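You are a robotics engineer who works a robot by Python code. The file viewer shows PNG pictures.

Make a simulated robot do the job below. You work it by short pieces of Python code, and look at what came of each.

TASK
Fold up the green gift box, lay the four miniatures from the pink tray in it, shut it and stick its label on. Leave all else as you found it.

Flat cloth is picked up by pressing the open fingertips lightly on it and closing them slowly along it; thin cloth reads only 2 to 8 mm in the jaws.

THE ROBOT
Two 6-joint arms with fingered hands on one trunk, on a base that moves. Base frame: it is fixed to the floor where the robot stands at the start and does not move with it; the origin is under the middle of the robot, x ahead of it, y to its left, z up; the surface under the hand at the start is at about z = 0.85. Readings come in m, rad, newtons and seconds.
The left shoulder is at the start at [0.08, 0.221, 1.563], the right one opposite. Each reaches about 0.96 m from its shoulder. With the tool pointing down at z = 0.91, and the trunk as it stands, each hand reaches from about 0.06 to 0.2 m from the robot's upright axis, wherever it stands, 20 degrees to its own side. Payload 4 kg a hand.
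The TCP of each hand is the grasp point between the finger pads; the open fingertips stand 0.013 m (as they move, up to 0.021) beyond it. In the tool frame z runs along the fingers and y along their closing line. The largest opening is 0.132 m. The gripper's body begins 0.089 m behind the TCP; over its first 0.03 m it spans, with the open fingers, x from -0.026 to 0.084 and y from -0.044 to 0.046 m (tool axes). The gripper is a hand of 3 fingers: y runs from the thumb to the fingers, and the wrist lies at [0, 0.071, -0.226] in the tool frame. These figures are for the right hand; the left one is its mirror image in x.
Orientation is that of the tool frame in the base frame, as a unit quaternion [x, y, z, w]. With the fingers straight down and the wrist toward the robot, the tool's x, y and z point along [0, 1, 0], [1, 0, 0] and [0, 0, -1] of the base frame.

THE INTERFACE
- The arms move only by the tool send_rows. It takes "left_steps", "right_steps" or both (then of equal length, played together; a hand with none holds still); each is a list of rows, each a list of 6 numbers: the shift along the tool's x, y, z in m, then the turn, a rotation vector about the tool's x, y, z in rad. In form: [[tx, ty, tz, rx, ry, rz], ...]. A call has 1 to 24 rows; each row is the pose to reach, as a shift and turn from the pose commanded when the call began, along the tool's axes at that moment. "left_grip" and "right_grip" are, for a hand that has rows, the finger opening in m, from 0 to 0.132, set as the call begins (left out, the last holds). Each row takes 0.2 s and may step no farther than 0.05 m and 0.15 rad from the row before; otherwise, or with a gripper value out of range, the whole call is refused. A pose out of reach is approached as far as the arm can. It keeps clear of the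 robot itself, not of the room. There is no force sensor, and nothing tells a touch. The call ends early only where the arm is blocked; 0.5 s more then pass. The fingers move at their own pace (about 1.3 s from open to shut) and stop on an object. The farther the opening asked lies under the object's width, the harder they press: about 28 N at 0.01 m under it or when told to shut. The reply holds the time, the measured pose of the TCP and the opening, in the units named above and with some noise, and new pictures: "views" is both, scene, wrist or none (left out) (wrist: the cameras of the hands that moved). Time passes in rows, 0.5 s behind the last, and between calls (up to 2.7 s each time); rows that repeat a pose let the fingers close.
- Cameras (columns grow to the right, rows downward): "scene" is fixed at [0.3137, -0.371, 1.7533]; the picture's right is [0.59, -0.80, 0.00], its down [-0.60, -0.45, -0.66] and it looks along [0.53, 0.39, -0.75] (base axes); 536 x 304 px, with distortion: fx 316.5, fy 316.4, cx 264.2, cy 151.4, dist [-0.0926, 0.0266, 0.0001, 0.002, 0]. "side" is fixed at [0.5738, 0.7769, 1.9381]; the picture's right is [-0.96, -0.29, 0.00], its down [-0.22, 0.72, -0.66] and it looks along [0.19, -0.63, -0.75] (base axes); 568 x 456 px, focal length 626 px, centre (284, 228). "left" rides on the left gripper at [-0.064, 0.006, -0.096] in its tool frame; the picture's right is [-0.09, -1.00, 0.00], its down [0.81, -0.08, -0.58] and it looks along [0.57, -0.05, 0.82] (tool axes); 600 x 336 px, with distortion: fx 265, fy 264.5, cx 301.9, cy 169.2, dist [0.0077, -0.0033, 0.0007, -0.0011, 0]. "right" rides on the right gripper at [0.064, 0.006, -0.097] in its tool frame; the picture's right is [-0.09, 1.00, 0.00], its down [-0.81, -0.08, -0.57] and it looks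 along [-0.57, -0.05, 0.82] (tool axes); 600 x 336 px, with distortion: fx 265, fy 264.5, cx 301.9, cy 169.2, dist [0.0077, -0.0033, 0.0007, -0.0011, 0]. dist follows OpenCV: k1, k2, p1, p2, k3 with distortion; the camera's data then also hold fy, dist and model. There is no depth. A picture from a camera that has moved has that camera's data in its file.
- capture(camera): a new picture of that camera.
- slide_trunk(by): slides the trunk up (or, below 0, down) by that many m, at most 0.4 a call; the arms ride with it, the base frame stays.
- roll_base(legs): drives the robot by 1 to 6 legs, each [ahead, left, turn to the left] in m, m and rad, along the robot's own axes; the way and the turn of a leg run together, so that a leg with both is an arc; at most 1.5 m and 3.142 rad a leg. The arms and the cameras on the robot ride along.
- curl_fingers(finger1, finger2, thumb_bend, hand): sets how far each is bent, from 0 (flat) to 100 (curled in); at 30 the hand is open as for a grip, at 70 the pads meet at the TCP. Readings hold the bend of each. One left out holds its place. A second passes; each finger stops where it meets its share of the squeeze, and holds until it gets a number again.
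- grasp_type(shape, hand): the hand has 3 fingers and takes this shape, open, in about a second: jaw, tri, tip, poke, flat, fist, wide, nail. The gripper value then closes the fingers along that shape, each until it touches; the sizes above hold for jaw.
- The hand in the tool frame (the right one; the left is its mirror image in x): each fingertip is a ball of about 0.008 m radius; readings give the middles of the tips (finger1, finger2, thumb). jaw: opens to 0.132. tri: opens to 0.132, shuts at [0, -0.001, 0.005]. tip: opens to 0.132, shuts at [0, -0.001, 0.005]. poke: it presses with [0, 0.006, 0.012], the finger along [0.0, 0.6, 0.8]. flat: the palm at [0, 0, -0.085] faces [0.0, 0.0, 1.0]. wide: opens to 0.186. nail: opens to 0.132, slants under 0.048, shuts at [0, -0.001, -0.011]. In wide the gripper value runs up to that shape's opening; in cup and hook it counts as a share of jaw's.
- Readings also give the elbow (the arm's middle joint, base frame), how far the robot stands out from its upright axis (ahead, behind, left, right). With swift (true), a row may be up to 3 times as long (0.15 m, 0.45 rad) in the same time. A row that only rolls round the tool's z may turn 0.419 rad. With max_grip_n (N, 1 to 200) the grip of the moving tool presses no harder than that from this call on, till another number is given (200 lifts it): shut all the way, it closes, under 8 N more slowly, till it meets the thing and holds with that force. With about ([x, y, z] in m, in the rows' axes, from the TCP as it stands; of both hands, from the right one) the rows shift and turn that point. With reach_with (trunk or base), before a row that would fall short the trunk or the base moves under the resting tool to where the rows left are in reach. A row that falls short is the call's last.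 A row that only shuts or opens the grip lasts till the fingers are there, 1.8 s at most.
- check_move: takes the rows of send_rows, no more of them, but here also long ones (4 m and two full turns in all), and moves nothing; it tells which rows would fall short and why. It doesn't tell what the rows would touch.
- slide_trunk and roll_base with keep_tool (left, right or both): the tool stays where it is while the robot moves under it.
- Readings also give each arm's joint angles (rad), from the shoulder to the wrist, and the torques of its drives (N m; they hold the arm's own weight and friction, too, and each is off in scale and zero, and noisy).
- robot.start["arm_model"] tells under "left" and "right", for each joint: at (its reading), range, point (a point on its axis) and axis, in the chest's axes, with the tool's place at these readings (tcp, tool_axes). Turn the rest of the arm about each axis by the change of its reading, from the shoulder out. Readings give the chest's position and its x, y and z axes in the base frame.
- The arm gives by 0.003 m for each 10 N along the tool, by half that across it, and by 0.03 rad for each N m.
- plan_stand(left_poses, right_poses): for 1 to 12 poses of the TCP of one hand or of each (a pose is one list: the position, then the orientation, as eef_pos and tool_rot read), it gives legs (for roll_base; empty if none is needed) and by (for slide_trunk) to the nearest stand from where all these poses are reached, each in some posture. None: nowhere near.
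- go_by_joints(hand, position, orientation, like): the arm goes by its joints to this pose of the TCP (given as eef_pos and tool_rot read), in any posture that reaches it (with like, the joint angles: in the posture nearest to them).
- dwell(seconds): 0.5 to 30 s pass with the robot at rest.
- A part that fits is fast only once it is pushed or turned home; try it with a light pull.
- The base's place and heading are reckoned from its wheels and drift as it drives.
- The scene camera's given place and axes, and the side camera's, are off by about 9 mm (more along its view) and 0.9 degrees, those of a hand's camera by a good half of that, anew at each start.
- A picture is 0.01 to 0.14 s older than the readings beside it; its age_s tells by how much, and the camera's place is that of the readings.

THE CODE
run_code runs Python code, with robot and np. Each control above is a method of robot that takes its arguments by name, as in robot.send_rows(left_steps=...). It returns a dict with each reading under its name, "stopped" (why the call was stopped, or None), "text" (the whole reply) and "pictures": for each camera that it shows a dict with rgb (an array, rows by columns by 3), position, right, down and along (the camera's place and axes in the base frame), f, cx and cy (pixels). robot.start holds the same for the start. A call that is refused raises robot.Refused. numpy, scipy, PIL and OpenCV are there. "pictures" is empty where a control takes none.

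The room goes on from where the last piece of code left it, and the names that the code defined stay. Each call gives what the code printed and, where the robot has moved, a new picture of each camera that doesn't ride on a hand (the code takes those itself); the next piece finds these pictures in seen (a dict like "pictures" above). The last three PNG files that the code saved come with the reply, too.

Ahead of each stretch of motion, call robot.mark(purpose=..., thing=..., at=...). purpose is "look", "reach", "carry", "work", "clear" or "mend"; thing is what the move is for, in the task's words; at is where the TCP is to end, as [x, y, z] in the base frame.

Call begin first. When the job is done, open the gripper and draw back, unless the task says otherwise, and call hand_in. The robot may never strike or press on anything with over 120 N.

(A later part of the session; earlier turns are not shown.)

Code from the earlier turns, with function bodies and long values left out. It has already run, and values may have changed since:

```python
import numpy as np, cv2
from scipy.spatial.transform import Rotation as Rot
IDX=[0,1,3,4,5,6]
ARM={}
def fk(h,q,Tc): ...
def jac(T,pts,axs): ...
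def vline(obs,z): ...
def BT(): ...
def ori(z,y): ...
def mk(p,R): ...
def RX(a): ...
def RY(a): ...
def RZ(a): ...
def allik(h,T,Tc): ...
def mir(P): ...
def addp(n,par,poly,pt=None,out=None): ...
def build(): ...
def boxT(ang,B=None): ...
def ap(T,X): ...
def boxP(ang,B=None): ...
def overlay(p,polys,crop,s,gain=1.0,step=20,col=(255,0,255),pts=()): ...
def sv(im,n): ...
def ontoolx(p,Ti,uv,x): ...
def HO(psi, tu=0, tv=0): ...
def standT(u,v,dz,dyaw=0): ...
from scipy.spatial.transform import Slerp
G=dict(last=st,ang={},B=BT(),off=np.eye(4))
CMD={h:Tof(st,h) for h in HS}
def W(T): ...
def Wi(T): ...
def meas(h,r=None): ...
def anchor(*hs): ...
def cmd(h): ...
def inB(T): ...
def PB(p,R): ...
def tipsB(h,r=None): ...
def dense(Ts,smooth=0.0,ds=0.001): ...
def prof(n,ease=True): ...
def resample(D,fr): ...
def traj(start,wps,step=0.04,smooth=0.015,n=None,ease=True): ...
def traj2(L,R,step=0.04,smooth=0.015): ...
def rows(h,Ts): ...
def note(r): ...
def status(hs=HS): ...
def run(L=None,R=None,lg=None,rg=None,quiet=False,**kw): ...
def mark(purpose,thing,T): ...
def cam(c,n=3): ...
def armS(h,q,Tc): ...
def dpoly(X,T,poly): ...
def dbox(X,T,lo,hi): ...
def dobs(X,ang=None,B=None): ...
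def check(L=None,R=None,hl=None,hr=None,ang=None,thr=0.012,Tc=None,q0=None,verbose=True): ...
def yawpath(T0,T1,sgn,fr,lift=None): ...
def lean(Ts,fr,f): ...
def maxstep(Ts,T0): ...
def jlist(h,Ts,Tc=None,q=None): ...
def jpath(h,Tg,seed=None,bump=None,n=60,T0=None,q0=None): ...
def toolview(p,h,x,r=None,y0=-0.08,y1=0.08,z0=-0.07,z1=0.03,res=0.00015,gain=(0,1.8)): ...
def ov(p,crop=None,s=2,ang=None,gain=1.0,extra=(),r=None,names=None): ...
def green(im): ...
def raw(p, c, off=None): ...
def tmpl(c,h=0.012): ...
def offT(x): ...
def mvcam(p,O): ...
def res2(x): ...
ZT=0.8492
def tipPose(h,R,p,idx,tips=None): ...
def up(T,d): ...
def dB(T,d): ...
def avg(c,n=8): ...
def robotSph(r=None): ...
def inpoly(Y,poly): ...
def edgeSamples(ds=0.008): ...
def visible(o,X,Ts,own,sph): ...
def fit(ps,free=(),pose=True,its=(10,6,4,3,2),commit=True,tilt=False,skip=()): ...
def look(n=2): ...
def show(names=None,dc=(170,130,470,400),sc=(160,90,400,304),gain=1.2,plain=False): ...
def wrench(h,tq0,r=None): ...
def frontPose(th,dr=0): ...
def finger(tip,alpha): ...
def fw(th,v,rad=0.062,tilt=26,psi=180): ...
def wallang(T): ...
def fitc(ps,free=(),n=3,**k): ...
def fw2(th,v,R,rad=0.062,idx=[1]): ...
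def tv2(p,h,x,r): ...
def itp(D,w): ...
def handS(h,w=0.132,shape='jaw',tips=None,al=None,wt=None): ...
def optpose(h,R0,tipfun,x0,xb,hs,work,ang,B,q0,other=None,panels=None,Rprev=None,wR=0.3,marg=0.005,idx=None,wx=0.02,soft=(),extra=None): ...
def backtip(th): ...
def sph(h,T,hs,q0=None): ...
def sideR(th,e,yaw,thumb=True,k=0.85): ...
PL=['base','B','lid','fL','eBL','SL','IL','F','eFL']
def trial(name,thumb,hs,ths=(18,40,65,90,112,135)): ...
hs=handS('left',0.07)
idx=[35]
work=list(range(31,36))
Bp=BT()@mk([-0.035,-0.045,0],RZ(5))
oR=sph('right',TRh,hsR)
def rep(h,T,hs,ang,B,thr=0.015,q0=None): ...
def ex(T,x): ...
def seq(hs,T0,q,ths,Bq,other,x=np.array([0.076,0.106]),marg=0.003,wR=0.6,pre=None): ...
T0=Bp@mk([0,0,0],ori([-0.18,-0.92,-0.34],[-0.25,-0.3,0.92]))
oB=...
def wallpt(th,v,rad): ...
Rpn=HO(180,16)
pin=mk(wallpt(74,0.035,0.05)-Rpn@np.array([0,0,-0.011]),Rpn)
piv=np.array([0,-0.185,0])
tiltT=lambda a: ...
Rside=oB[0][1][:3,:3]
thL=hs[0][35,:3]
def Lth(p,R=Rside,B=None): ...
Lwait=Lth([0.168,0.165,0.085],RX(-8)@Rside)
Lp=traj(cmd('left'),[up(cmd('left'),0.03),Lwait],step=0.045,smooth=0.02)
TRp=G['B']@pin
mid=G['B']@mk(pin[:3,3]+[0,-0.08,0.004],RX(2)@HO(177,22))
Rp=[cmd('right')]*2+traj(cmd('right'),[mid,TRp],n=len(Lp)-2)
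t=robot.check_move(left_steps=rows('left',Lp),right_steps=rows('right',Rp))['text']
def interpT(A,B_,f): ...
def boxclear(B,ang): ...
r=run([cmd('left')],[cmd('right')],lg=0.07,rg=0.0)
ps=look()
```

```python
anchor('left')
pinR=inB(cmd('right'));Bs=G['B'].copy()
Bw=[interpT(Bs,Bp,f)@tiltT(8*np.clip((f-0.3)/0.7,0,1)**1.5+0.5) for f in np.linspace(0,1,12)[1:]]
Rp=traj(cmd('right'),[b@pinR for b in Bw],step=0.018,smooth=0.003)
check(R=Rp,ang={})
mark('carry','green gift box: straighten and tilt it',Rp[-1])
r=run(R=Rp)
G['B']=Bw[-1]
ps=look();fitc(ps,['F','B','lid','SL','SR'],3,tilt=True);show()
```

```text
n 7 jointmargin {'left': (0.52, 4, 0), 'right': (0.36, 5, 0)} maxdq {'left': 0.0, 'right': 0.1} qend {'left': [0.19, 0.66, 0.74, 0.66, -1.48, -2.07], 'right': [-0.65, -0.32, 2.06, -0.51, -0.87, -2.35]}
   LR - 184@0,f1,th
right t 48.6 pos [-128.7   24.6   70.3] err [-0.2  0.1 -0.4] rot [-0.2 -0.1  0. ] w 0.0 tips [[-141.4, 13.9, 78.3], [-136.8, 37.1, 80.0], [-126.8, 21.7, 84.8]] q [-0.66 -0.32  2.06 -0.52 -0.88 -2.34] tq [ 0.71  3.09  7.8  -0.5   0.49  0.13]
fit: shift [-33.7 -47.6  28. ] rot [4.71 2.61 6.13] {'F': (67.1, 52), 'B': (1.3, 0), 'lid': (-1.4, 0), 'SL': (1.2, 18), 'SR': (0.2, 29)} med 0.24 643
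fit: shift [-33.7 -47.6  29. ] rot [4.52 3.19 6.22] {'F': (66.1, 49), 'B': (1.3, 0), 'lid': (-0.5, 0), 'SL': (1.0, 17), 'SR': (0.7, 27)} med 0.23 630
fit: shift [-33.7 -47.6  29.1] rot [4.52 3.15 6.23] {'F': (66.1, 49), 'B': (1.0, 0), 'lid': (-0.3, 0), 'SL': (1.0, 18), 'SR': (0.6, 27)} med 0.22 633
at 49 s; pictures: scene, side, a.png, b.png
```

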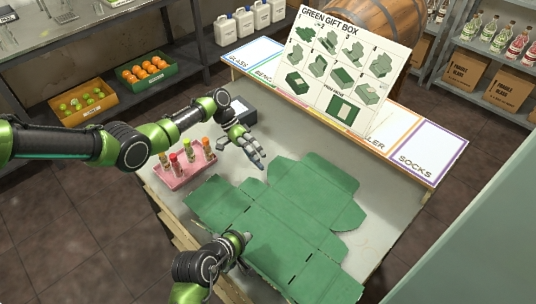

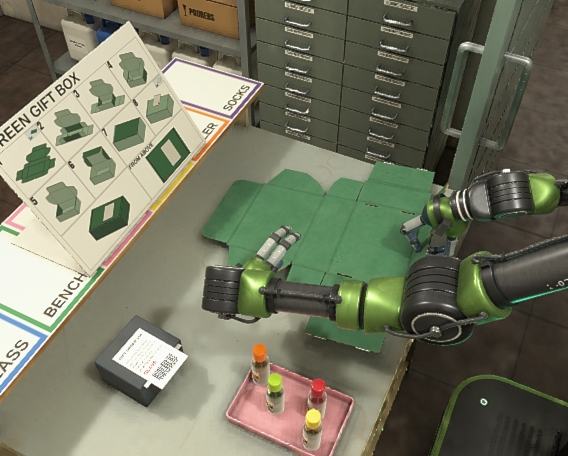

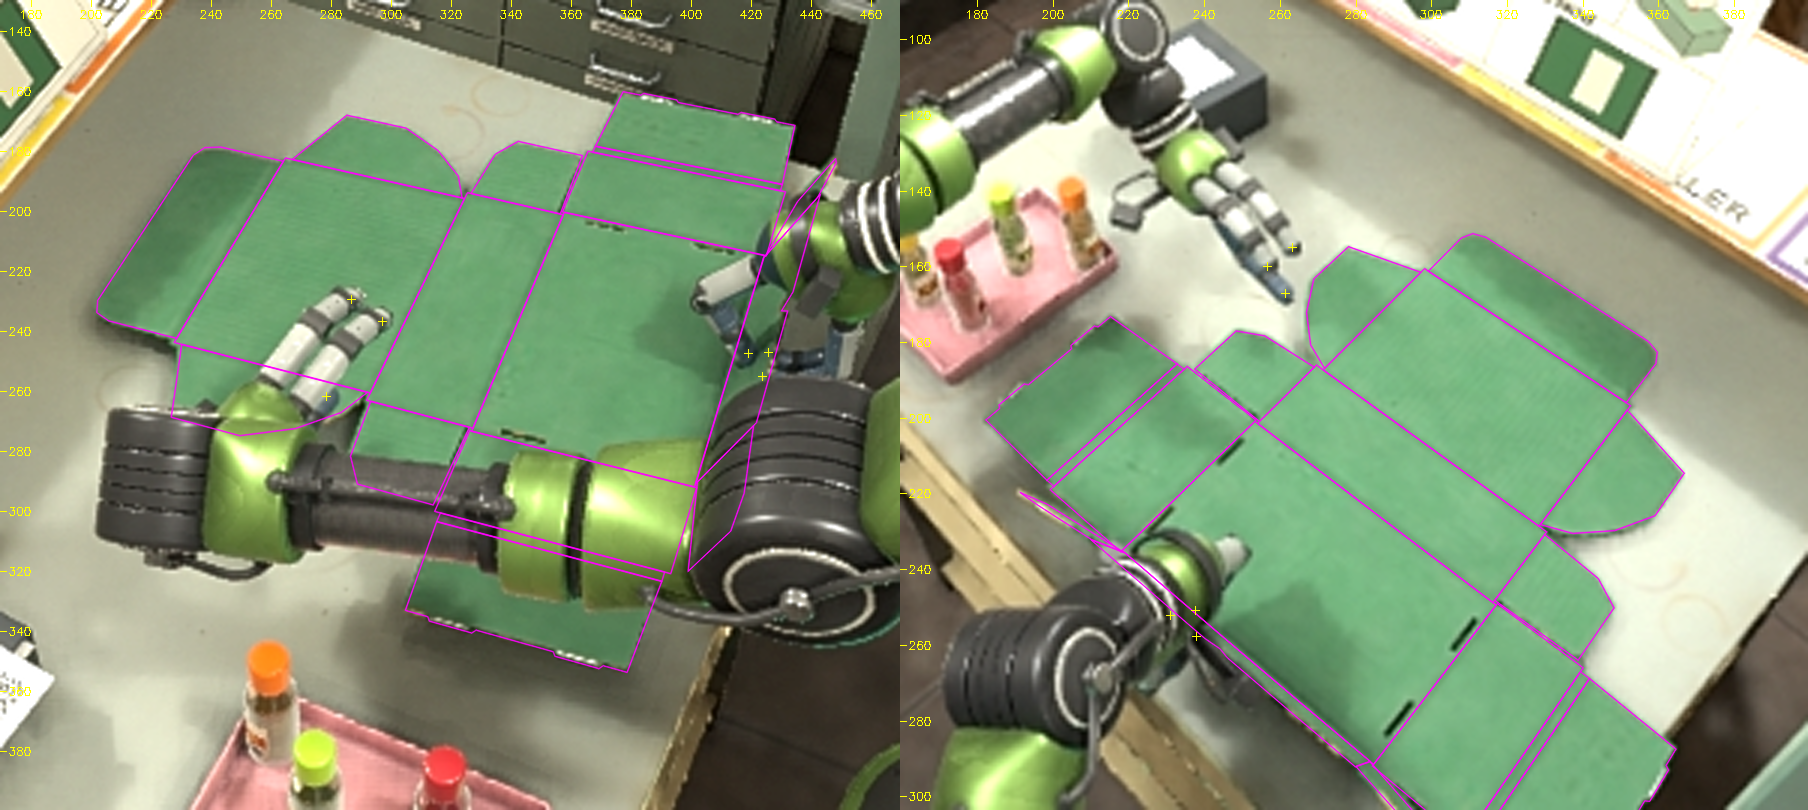

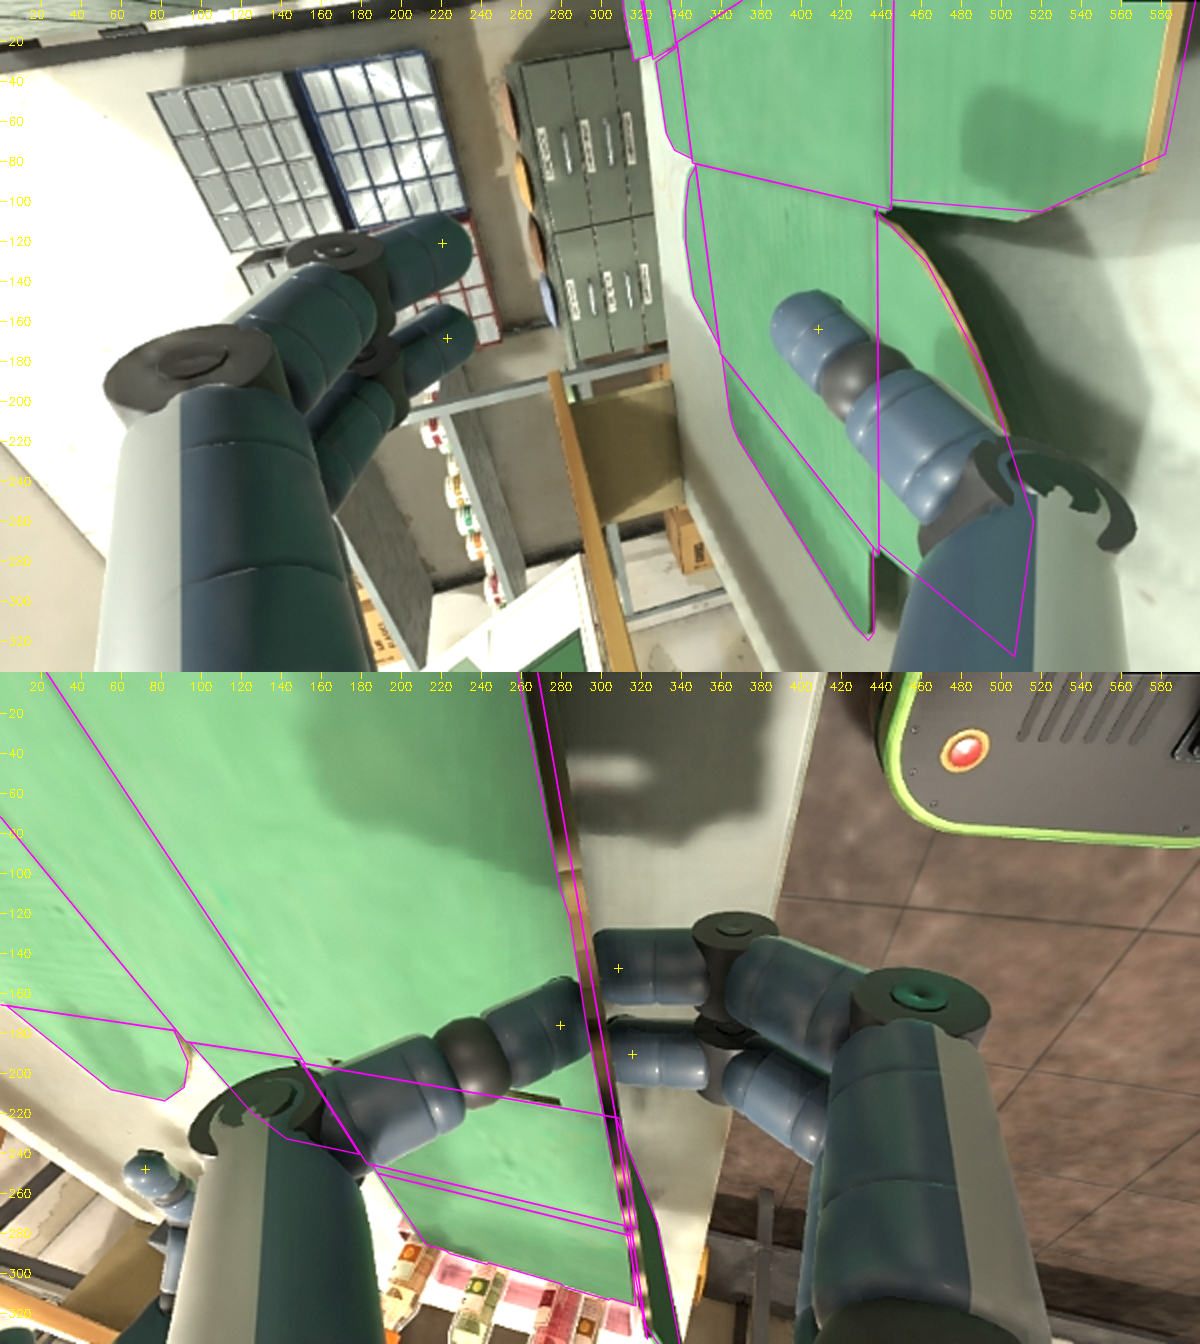

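```python
def level(B):
    y=np.arctan2(B[1,0]-B[0,1],B[0,0]+B[1,1]);return mk([B[0,3],B[1,3],ZT],RZ(np.degrees(y)))
Bl=level(G['B']);print(ap(np.linalg.inv(Bl),ap(G['B'],[[0.157,0.1115,0],[0.15,0.172,0],[0.195,0.161,0]])))
thL=np.array(G['last']['left_fingertips'][2]);hs=handS('left',0.07,tips=G['last']['left_fingertips'])
Wp=[Lth([0.172,0.178,0.055],RX(-6)@Rside,Bl),Lth([0.170,0.172,0.022],RX(-4)@Rside,Bl),Lth([0.162,0.14,0.0165],RX(-2)@Rside,Bl),Lth([0.1545,0.104,0.017],Rside,Bl)]
Lp=traj(cmd('left'),Wp,step=0.02,smooth=0.005)
check(Lp,hl=hs,thr=0.015)
print(robot.check_move(left_steps=rows('left',Lp))['text'][:200])
```

```text
[[0.157  0.1115 0.0303]
 [0.1502 0.1717 0.0356]
 [0.1951 0.1609 0.0324]]
left 5 unreachable 0.5221
left 6 unreachable 2.5799
left 7 unreachable 1.4755
n 8 jointmargin {'left': (-22.95, 5, 7), 'right': (0.51, 2, 0)} maxdq {'left': 8.57, 'right': 0.0} qend {'left': [0.06, 23.53, 0.0, 1.02, -2.85, -25.96], 'right': [-0.65, -0.32, 2.06, -0.51, -0.87, -2.35]}
   r f1-F -3@0 ; r f2-F -2@0 ; r th-F -2@0 ; l th-eBL 5@7 ; l th-B 6@7 ; l th-fL 6@7 ; l th-lid 6@7 ; l th-table 7@5 ; LR - 173@7,f1,th
every row is in reach
left fingertips at the last pose, as now bent (base frame): [[0.767, -0.05, 0.944], [0.789, -0.058, 0.949], [0.801, -0.03, 0.867]]
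at 49 s; pictures: scene, side
```

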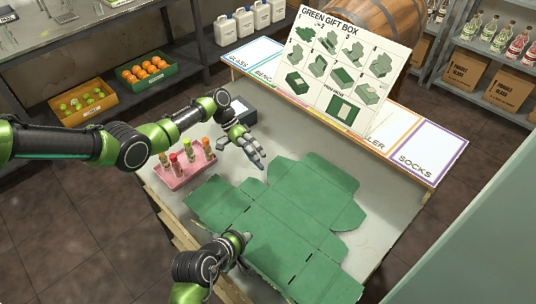

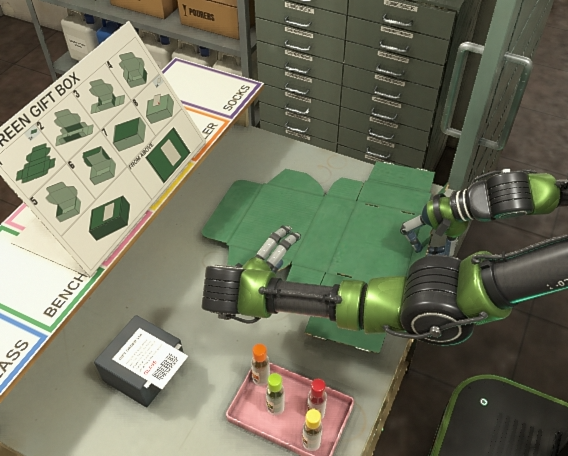

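```python
def ik(h,Tg,q0,Tc,clip=False):
    q=np.array(q0,float);q[2]=max(q[2],0.3)
    for it in range(80):
        T,pts,axs=fk(h,q,Tc)
        e=np.r_[Tg[:3,3]-T[:3,3],Rot.from_matrix(Tg[:3,:3]@T[:3,:3].T).as_rotvec()]
        if np.abs(e).max()<1e-4: break
        J=jac(T,pts,axs);dq=np.linalg.solve(J.T@J+(1e-4+0.05*min(e@e,0.01))*np.eye(6),J.T@e)
        q+=dq*min(1,0.3/np.abs(dq).max())
        if q[2]<0.12: q[1]+=(q[2]-0.12)*0.48;q[2]=0.12
    mar=np.minimum(q-ARM[h]['rng'][:,0],ARM[h]['rng'][:,1]-q)
    return q,np.abs(e).max(),mar
R2_=RZ(7)@Rside
Wp=[Lth([0.172,0.178,0.055],RX(-5)@R2_,Bl),Lth([0.170,0.172,0.022],RX(-3)@R2_,Bl),Lth([0.162,0.14,0.0165],RX(-1)@R2_,Bl),Lth([0.1545,0.104,0.017],R2_,Bl)]
Lp=traj(cmd('left'),Wp,step=0.02,smooth=0.005)
check(Lp,hl=hs,thr=0.03);print(np.round(jlist('left',Lp)[:,2],2))
```

```text
n 9 jointmargin {'left': (0.54, 4, 0), 'right': (0.51, 2, 0)} maxdq {'left': 0.07, 'right': 0.0} qend {'left': [0.06, 0.53, 0.83, 0.56, -1.29, -1.85], 'right': [-0.65, -0.32, 2.06, -0.51, -0.87, -2.35]}
   r f1-F -3@0 ; l th-eBL -2@8 ; r f2-F -2@0 ; r th-F -2@0 ; l th-B 6@8 ; l th-lid 7@8 ; l th-fL 7@8 ; l th-table 8@6 ; l body-eBL 17@8 ; l cam-IL 25@5 ; l cam-TL 27@7 ; l body-botO 28@3 ; l cam-SL 28@8 ; LR - 164@8,elbow,wrist
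[0.75 0.77 0.77 0.71 0.67 0.73 0.77 0.81 0.83]
at 49 s; pictures: none, as the robot has not moved
```

```python
R2_=RZ(3)@Rside
Wp=[Lth([0.173,0.174,0.055],RX(-6)@R2_,Bl),Lth([0.171,0.168,0.022],RX(-4)@R2_,Bl),Lth([0.163,0.14,0.0165],RX(-1)@R2_,Bl),Lth([0.1555,0.104,0.017],R2_,Bl)]
Lp=traj(cmd('left'),Wp,step=0.02,smooth=0.005)
check(Lp,hl=hs,thr=0.035);print(np.round(jlist('left',Lp)[:,2],2))
mark('reach','green gift box: back wall',Lp[-1])
r=run(Lp)
ps=look();fitc(ps,['F','B','lid'],2,tilt=True);show()
```

```text
n 8 jointmargin {'left': (0.44, 2, 3), 'right': (0.51, 2, 0)} maxdq {'left': 0.11, 'right': 0.0} qend {'left': [0.06, 0.59, 0.72, 0.57, -1.29, -1.94], 'right': [-0.65, -0.32, 2.06, -0.51, -0.87, -2.35]}
   r f1-F -3@0 ; r f2-F -2@0 ; r th-F -2@0 ; l th-eBL 3@7 ; l th-B 6@7 ; l th-fL 6@7 ; l th-lid 6@7 ; l th-table 8@5 ; l body-eBL 21@7 ; l cam-IL 28@5 ; l cam-SL 29@7 ; l cam-TL 29@7 ; l cam-eBL 31@7 ; l body-botO 33@3 ; LR - 169@7,elbow,wrist
[0.71 0.65 0.55 0.47 0.58 0.65 0.7  0.72]
left t 50.6 pos [142.5  96.3  30.1] err [-1.1 -1.3  0.4] rot [ 0.3  0.1 -0.5] w 0.0688 tips [[118.0, 84.7, 64.8], [141.2, 79.8, 71.6], [155.0, 101.8, -12.3]] q [ 0.06  0.58  0.75  0.56 -1.31 -1.94] tq [ 0.27 16.71  7.43  0.53 -0.21  0.15]
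fit: shift [-33.3 -48.3  28.3] rot [4.79 2.9  6.11] {'F': (66.3, 49), 'B': (1.2, 0), 'lid': (-1.2, 0)} med 0.25 613
fit: shift [-33.3 -48.4  28.3] rot [4.79 2.92 6.11] {'F': (66.3, 48), 'B': (1.2, 0), 'lid': (-1.1, 0)} med 0.23 613
at 51 s; pictures: scene, side, a.png, b.png
```

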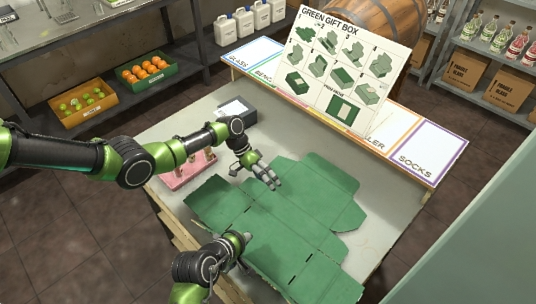

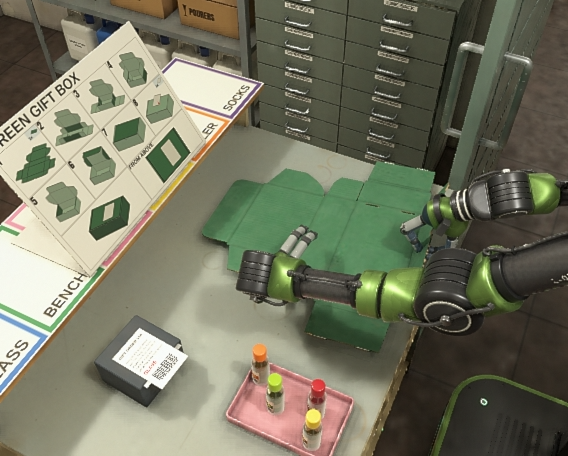

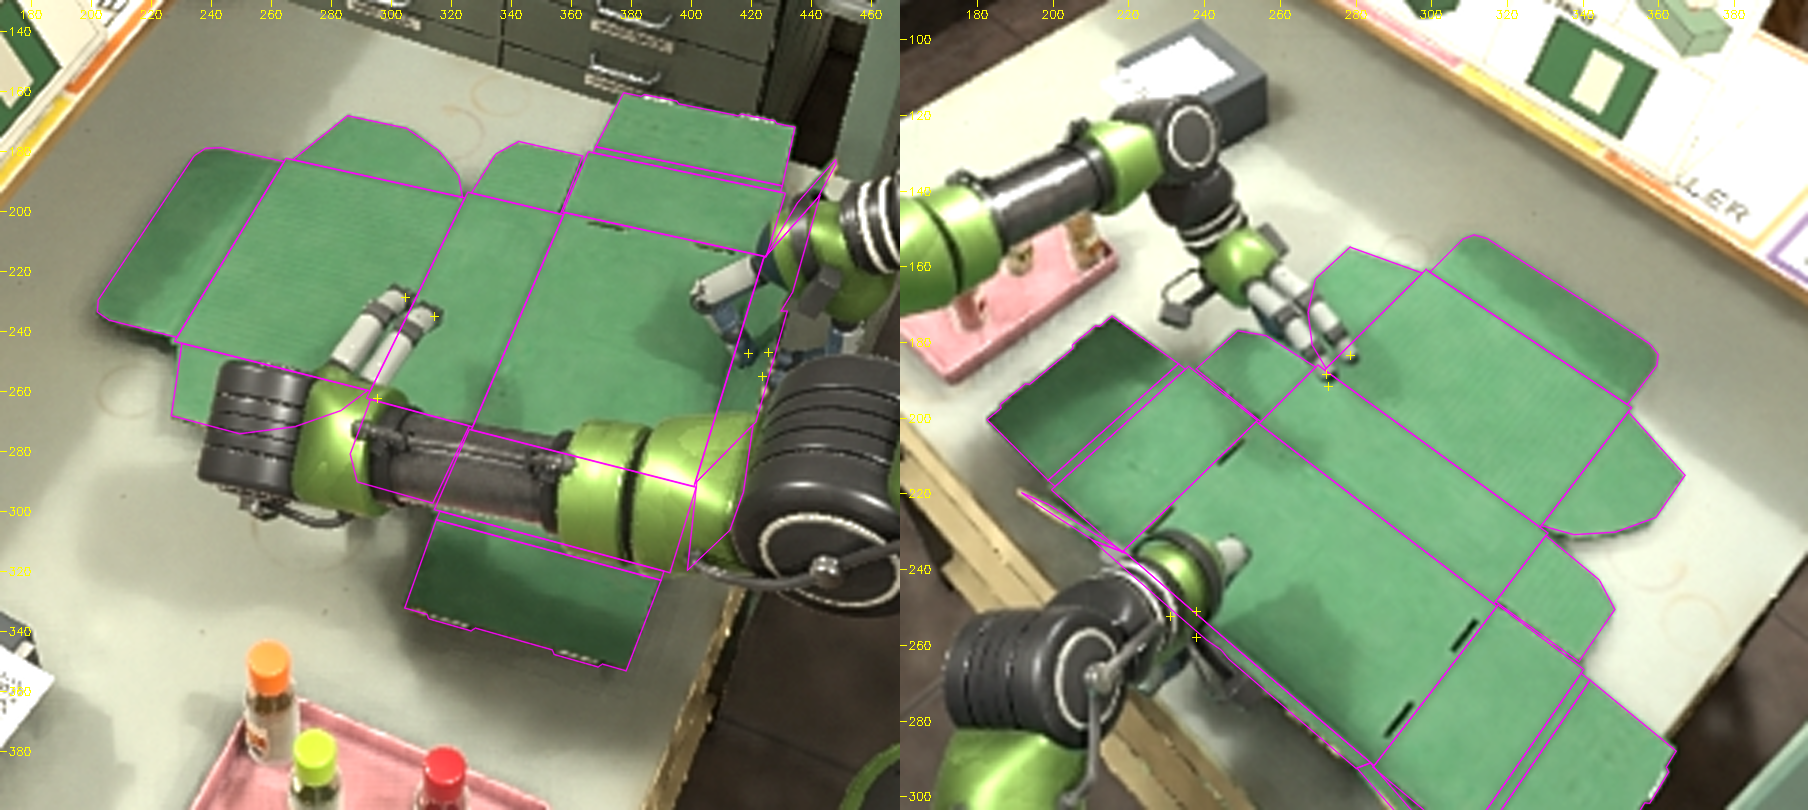

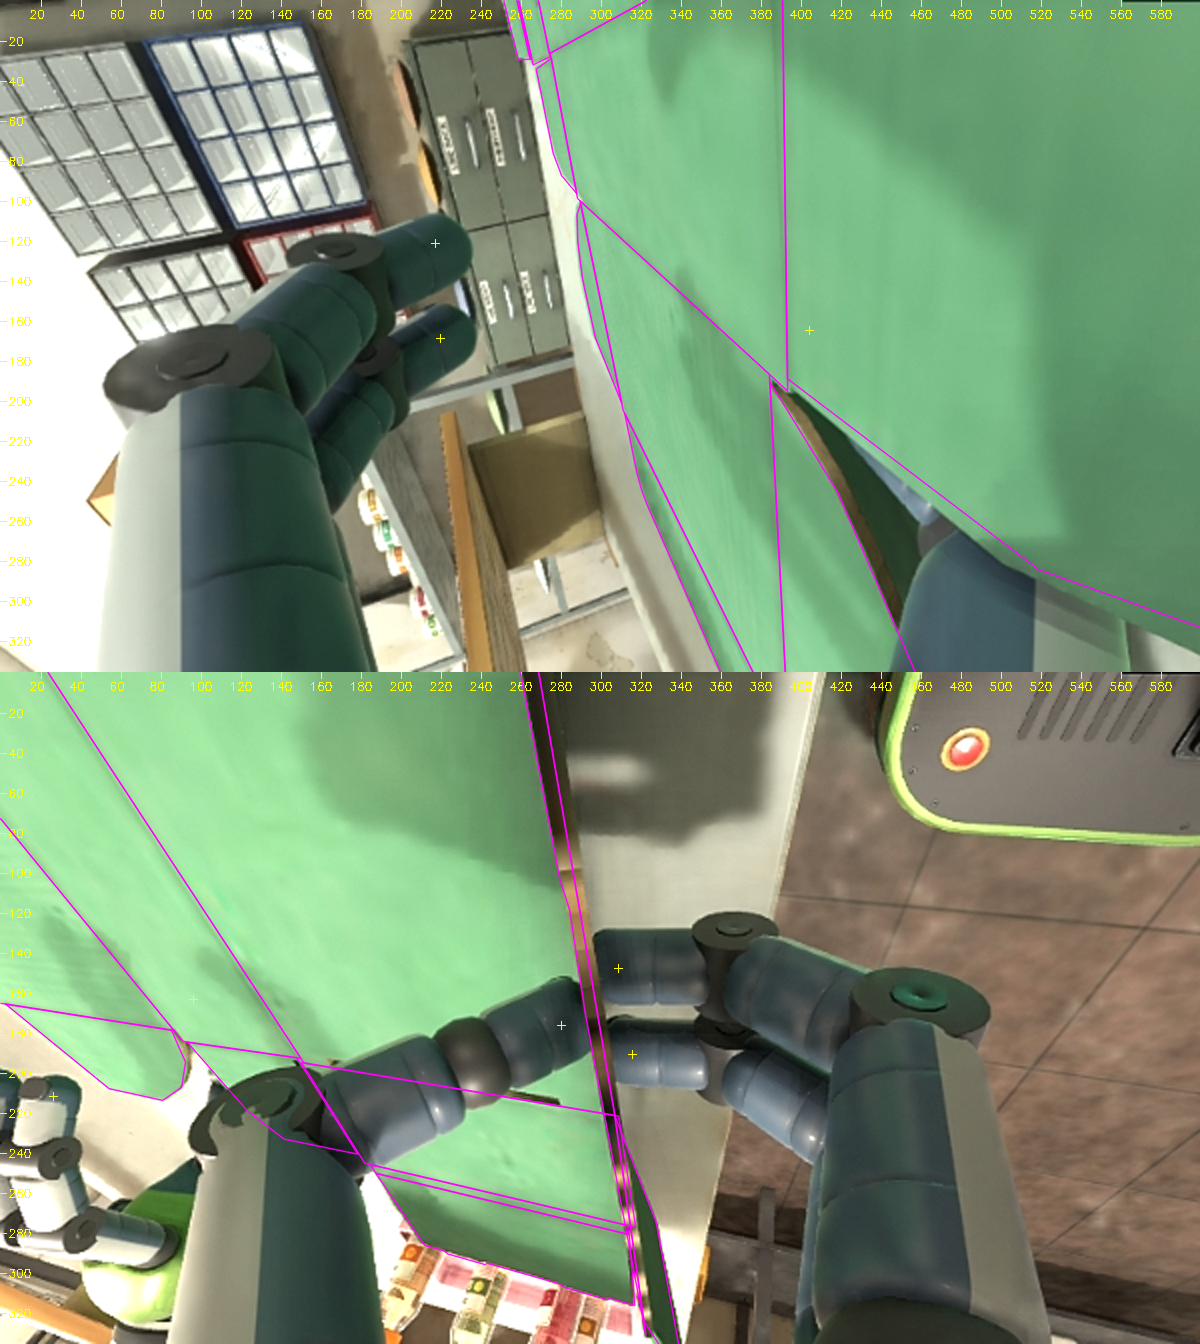

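```python
Bl=level(G['B'])
TRd=Bl@mk([0,0,0.001],np.eye(3))@pinR
Rp=traj(cmd('right'),[TRd],n=3)
mark('carry','green gift box: set it down',TRd)
r=run(R=Rp)
hsR=handS('right',0.118,'nail');Rr=HO(178,9);print(hsR[0][[11,35]])
TRh=Bl@mk(np.array([-0.027,0.015,0.0105])-Rr@hsR[0][35,:3],Rr)
A=Bl@mk(inB(cmd('right'))[:3,3]*0+ (np.linalg.inv(Bl)@TRh)[:3,3]+[0.002,0.008,0.03],HO(179,12))
Rp=traj(cmd('right'),[A],n=4,ease=False)+[up(TRh,0.02),up(TRh,0.011),up(TRh,0.004),up(TRh,-0.002),up(TRh,-0.006)]
G['B']=Bl;G['ang'].update(F=72,B=18,lid=0,SL=0,SR=0)
check(R=Rp,hr=[handS('right',min(0.118,0.02*(i+1)),'nail') for i in range(len(Rp))])
mark('reach','green gift box: hold its base',TRh)
r=run(R=Rp,rg=0.118);print(r['right_fingertips'])
ps=look();fitc(ps,['F','B','lid'],3,tilt=True);show()
```

```text
right t 51.7 pos [-91.9  35.4   4.4] err [-0.3 -0.9  0.6] rot [ 0.4 -0.1  0.1] w 0.0 tips [[-103.1, 23.7, 14.4], [-102.7, 48.2, 13.2], [-90.4, 35.9, 18.4]] q [-0.74 -0.28  1.95 -0.68 -0.91 -2.29] tq [ 0.1   4.34  6.56 -0.57  0.48 -0.08]
[[ 0.012   0.067   0.0025  0.008 ]
 [ 0.     -0.0677  0.0014  0.008 ]]
n 9 jointmargin {'left': (0.68, 2, 0), 'right': (0.59, 5, 4)} maxdq {'left': 0.0, 'right': 0.06} qend {'left': [0.06, 0.59, 0.72, 0.57, -1.29, -1.94], 'right': [-0.65, -0.24, 1.82, -0.55, -0.9, -2.36]}
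   r th-base -5@8 ; r th-table -3@8 ; l th-B -1@0 ; l th-lid -1@0 ; l th-fL -1@0 ; l th-eBL -0@0 ; r body-F 3@8 ; l th-table 9@0 ; r cam-F 9@8 ; r f2-F 9@0 ; r f1-F 9@0 ; r th-F 10@8 ; LR - 149@0,elbow,wrist
right t 54.2 pos [-93.8  17.7   0. ] err [0.2 0.4 4.7] rot [ 0.1 -2.2  0.2] w 0.118 tips [[-158.9, 7.2, -19.4], [-157.1, 31.6, -17.2], [-25.5, 15.6, 10.7]] q [-0.66 -0.26  1.85 -0.6  -0.88 -2.33] tq [ 1.38  1.09  2.02  0.05 -0.3  -0.01]
[[0.0126, 0.0673, 0.0064], [-0.0118, 0.0659, 0.0046], [0.0, -0.0691, 0.0028]]
fit: shift [-27.6 -49.7   3.4] rot [-0.05 -5.09  6.95] {'F': (75.2, 61), 'B': (8.2, 0), 'lid': (-0.9, 0)} med 0.32 612
fit: shift [-27.4 -49.9   3.6] rot [ 0.13 -5.58  6.99] {'F': (76.0, 61), 'B': (7.6, 0), 'lid': (-1.0, 0)} med 0.31 615
fit: shift [-27.4 -49.9   3.5] rot [ 0.14 -5.61  6.99] {'F': (76.1, 61), 'B': (7.6, 0), 'lid': (-1.0, 0)} med 0.31 616
at 54 s; pictures: scene, side, a.png, b.png
```

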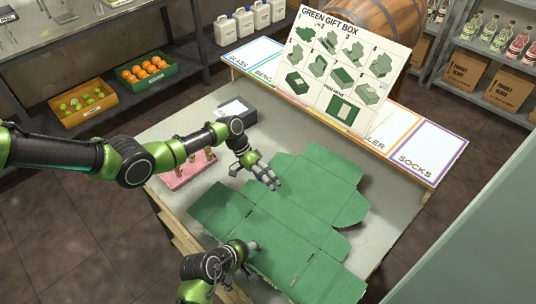

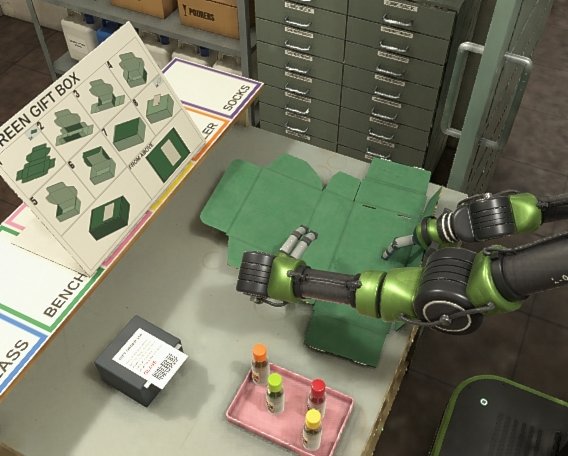

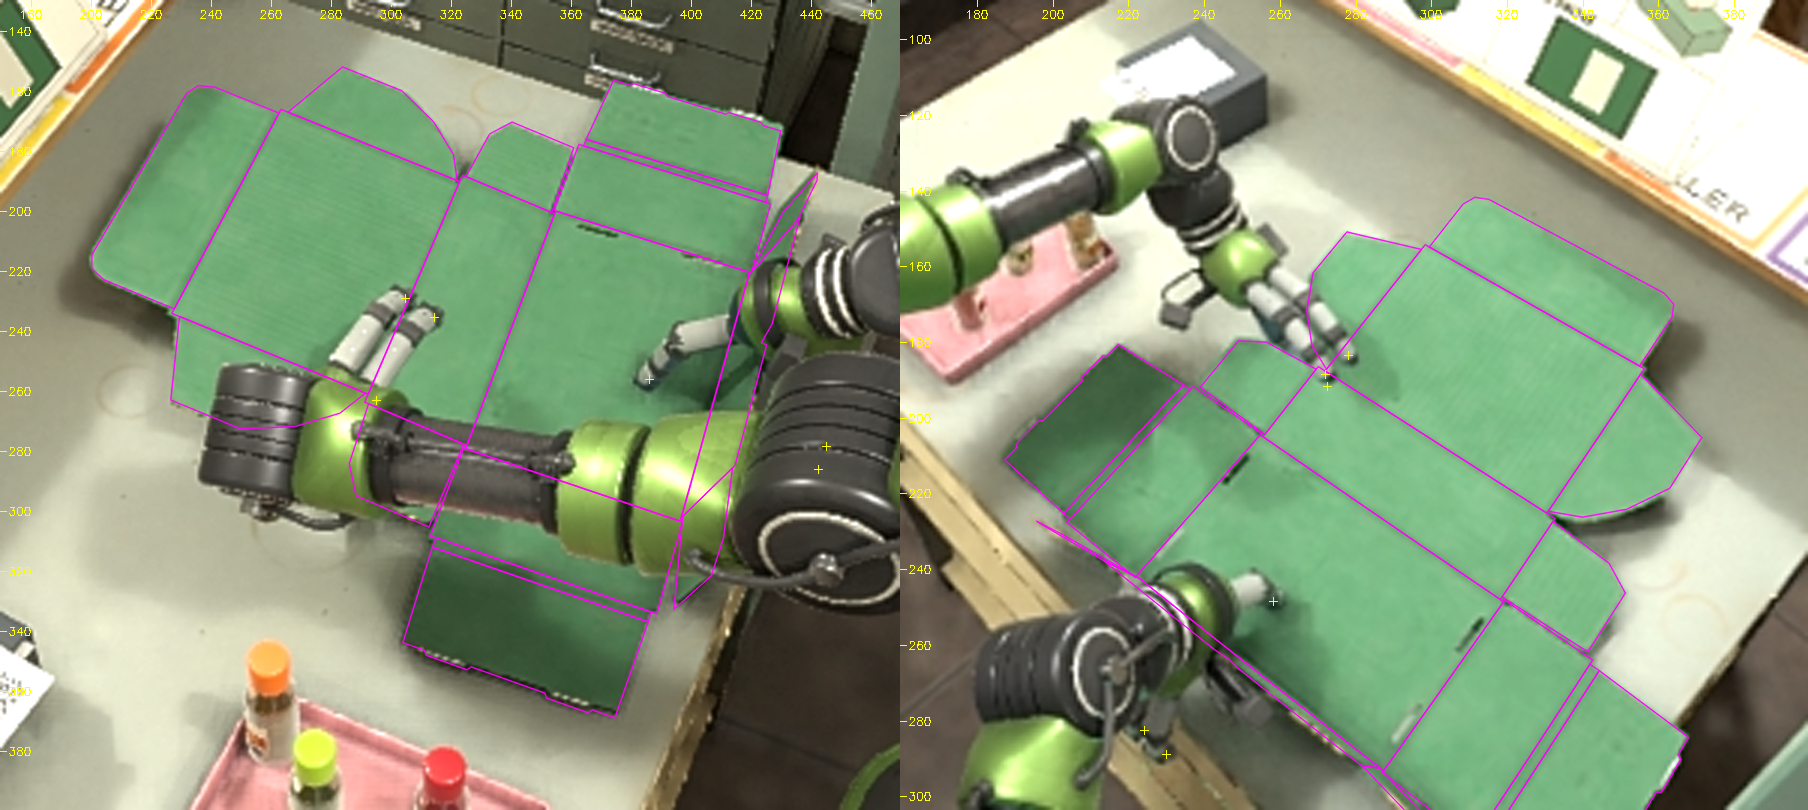

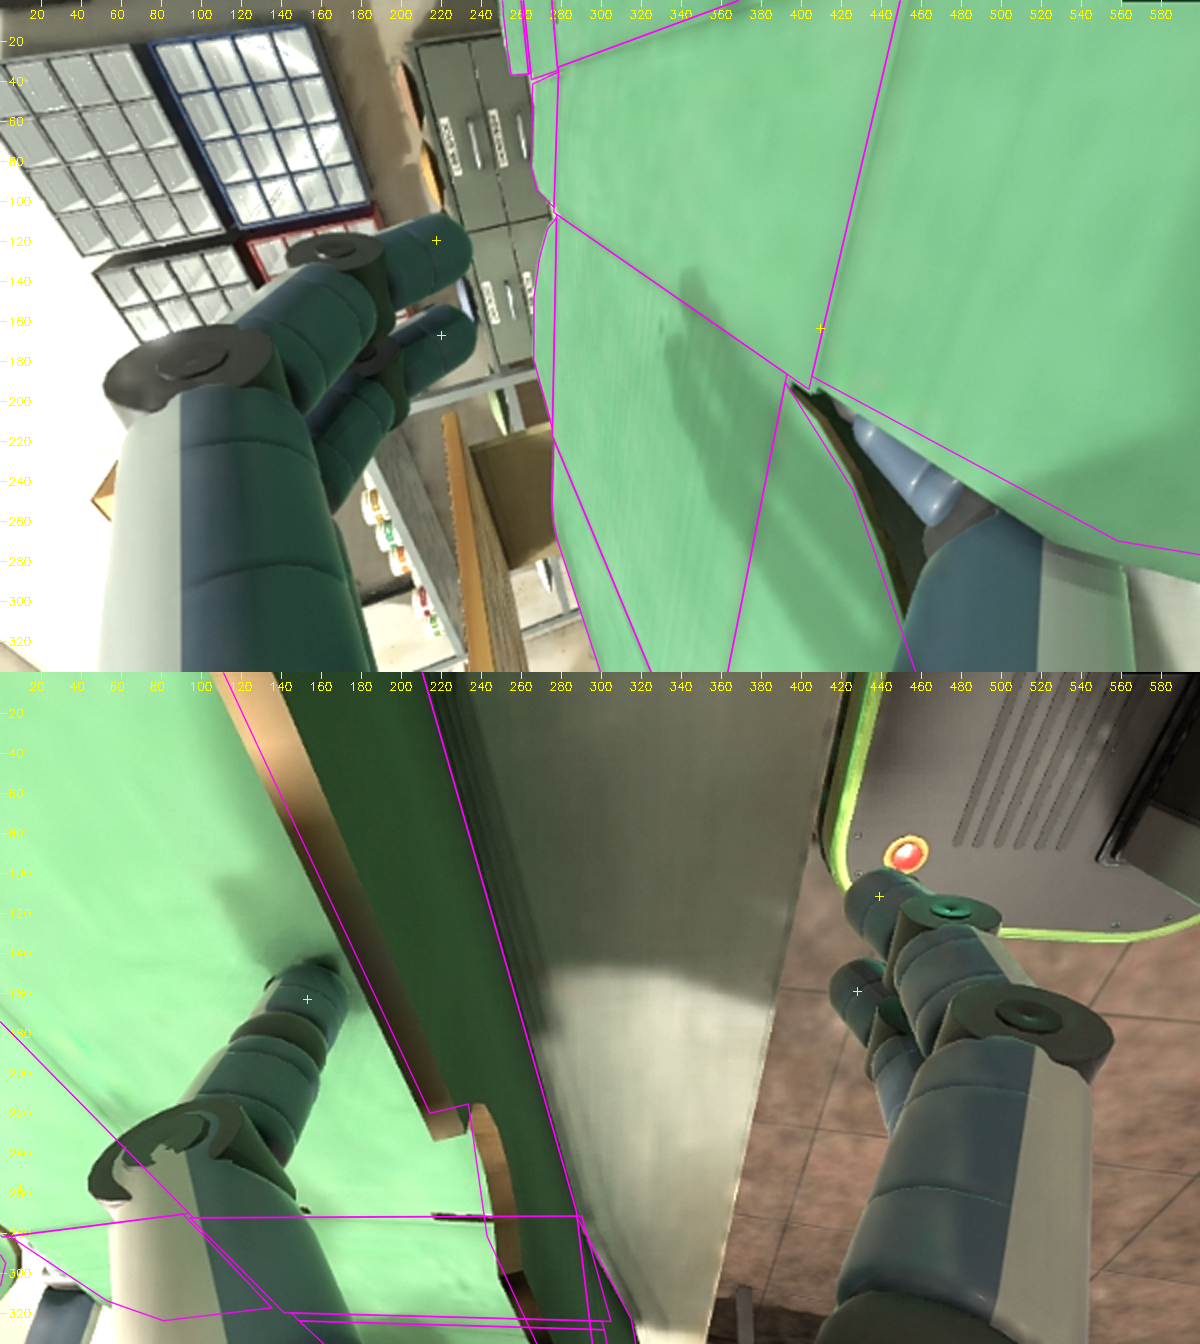

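```python
print(np.array(G['last']['left_joint torques'])[IDX])
Bl=level(G['B']);print(np.linalg.inv(BT())@Bl)
G['B']=Bl;G['ang'].update(F=74,B=20,lid=0)
status()
def rotAbout(T,R,p):
    # rotate pose T by R (box axes) about world point p
    Rw=G['B'][:3,:3]@R@G['B'][:3,:3].T;return mk(p+Rw@(T[:3,3]-p),Rw@T[:3,:3])
TRh2=up(rotAbout(cmd('right'),RY(2.5),ap(cmd('right'),G['last']['right_fingertips'][2])),-0.005)
thB=np.array([a for a,b in oB],float);RB=Slerp(thB,Rot.from_matrix([b[:3,:3] for a,b in oB]))
def backPose(th,B=None,rad=None,v=0.104):
    R=RB(np.clip(th,thB[0],thB[-1])).as_matrix();R=RZ(3*np.clip((60-th)/40,0,1))@R
    rad=np.interp(th,[20,60,114,130],[0.073,0.075,0.075,0.079]) if rad is None else rad
    return Lth(backtip(th)([rad,v]),R,G['B'] if B is None else B)
ths=np.linspace(26,78,7);Lp=[cmd('left')]+[backPose(t) for t in ths]
check(Lp,[TRh2],hl=hs,ang=[{'F':74,'B':t} for t in np.r_[18,ths]])
mark('work','green gift box: back wall',Lp[-1])
r=run(Lp,[TRh2])
G['ang'].update(B=76)
ps=look();fitc(ps,['F','B','lid','fL','eBL'],3,tilt=True);show(dc=(190,80,490,380),sc=(160,60,400,304))
```

```text
[ 0.42 18.33  7.91  1.02 -0.79  0.03]
[[ 0.9926 -0.1218  0.     -0.0274]
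 [ 0.1218  0.9926  0.     -0.0499]
 [ 0.      0.      1.      0.    ]
 [ 0.      0.      0.      1.    ]]
left t 54.2 pos [138.8  95.4  59.5] err [-1.5 -0.9  0. ] rot [-0.2  0.1 -0.6] w 0.071 tips [[115.9, 81.6, 94.4], [139.3, 75.8, 99.6], [149.7, 105.1, 15.9]] q [ 0.06  0.59  0.73  0.57 -1.3  -1.95] tq [ 0.42 18.33  7.91  1.02 -0.79  0.03]
right t 54.2 pos [-99.2  21.5   0. ] err [0.2 0.4 4.7] rot [ 0.  -2.2  0.2] w 0.118 tips [[-164.5, 12.0, -19.4], [-162.4, 36.3, -17.2], [-31.0, 18.3, 10.7]] q [-0.66 -0.26  1.85 -0.6  -0.88 -2.33] tq [ 1.38  1.09  2.02  0.05 -0.3  -0.01]
n 8 jointmargin {'left': (0.65, 2, 0), 'right': (0.59, 5, 7)} maxdq {'left': 0.16, 'right': 0.0} qend {'left': [0.04, 0.15, 1.5, 0.56, -1.18, -2.04], 'right': [-0.62, -0.21, 1.81, -0.5, -0.93, -2.42]}
   r th-table -10@0 ; r th-base -6@0 ; l th-eBL -3@0 ; l th-B -2@0 ; l th-lid -1@0 ; l th-fL 0@0 ; r body-F 2@0 ; r th-F 4@0 ; l body-fL 8@7 ; l th-table 9@0 ; r cam-F 12@0 ; LR - 111@7,f1,body
left t 56.5 pos [ 72.6  95.5 106.1] err [-0.6 -0.4  1.3] rot [-0.1 -0.4 -0.3] w 0.0691 tips [[35.2, 82.8, 125.6], [53.1, 76.0, 141.2], [100.0, 104.2, 75.1]] q [ 0.04  0.14  1.52  0.57 -1.19 -2.05] tq [ 0.08 10.37  8.96  1.29 -0.14  0.12]
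right t 56.5 pos [-96.8  20.9   3.3] err [ 3.  -0.2 10. ] rot [ 0.1 -3.   0.1] w 0.1188 tips [[-162.7, 11.6, -14.2], [-160.4, 35.9, -12.0], [-27.5, 17.1, 10.6]] q [-0.65 -0.24  1.84 -0.55 -0.9  -2.37] tq [-0.44 -1.95 -0.8   1.47 -1.1   0.11]
fit: shift [-26.5 -50.7   1. ] rot [-0.46 -1.23  6.48] {'F': (74.0, 73), 'B': (80.6, 71), 'lid': (-2.2, 0), 'fL': (0.4, 38), 'eBL': (-7.9, 8)} med 0.35 621
fit: shift [-26.4 -50.5   0.8] rot [-0.48 -1.32  6.42] {'F': (74.2, 72), 'B': (80.4, 71), 'lid': (-1.9, 0), 'fL': (0.7, 40), 'eBL': (-27.7, 10)} med 0.36 626
fit: shift [-26.5 -50.8   1. ] rot [-0.48 -1.2   6.47] {'F': (73.9, 73), 'B': (80.7, 71), 'lid': (-2.2, 0), 'fL': (0.3, 39), 'eBL': (-10.9, 7)} med 0.34 622
at 56 s; pictures: scene, side, a.png, b.png
```

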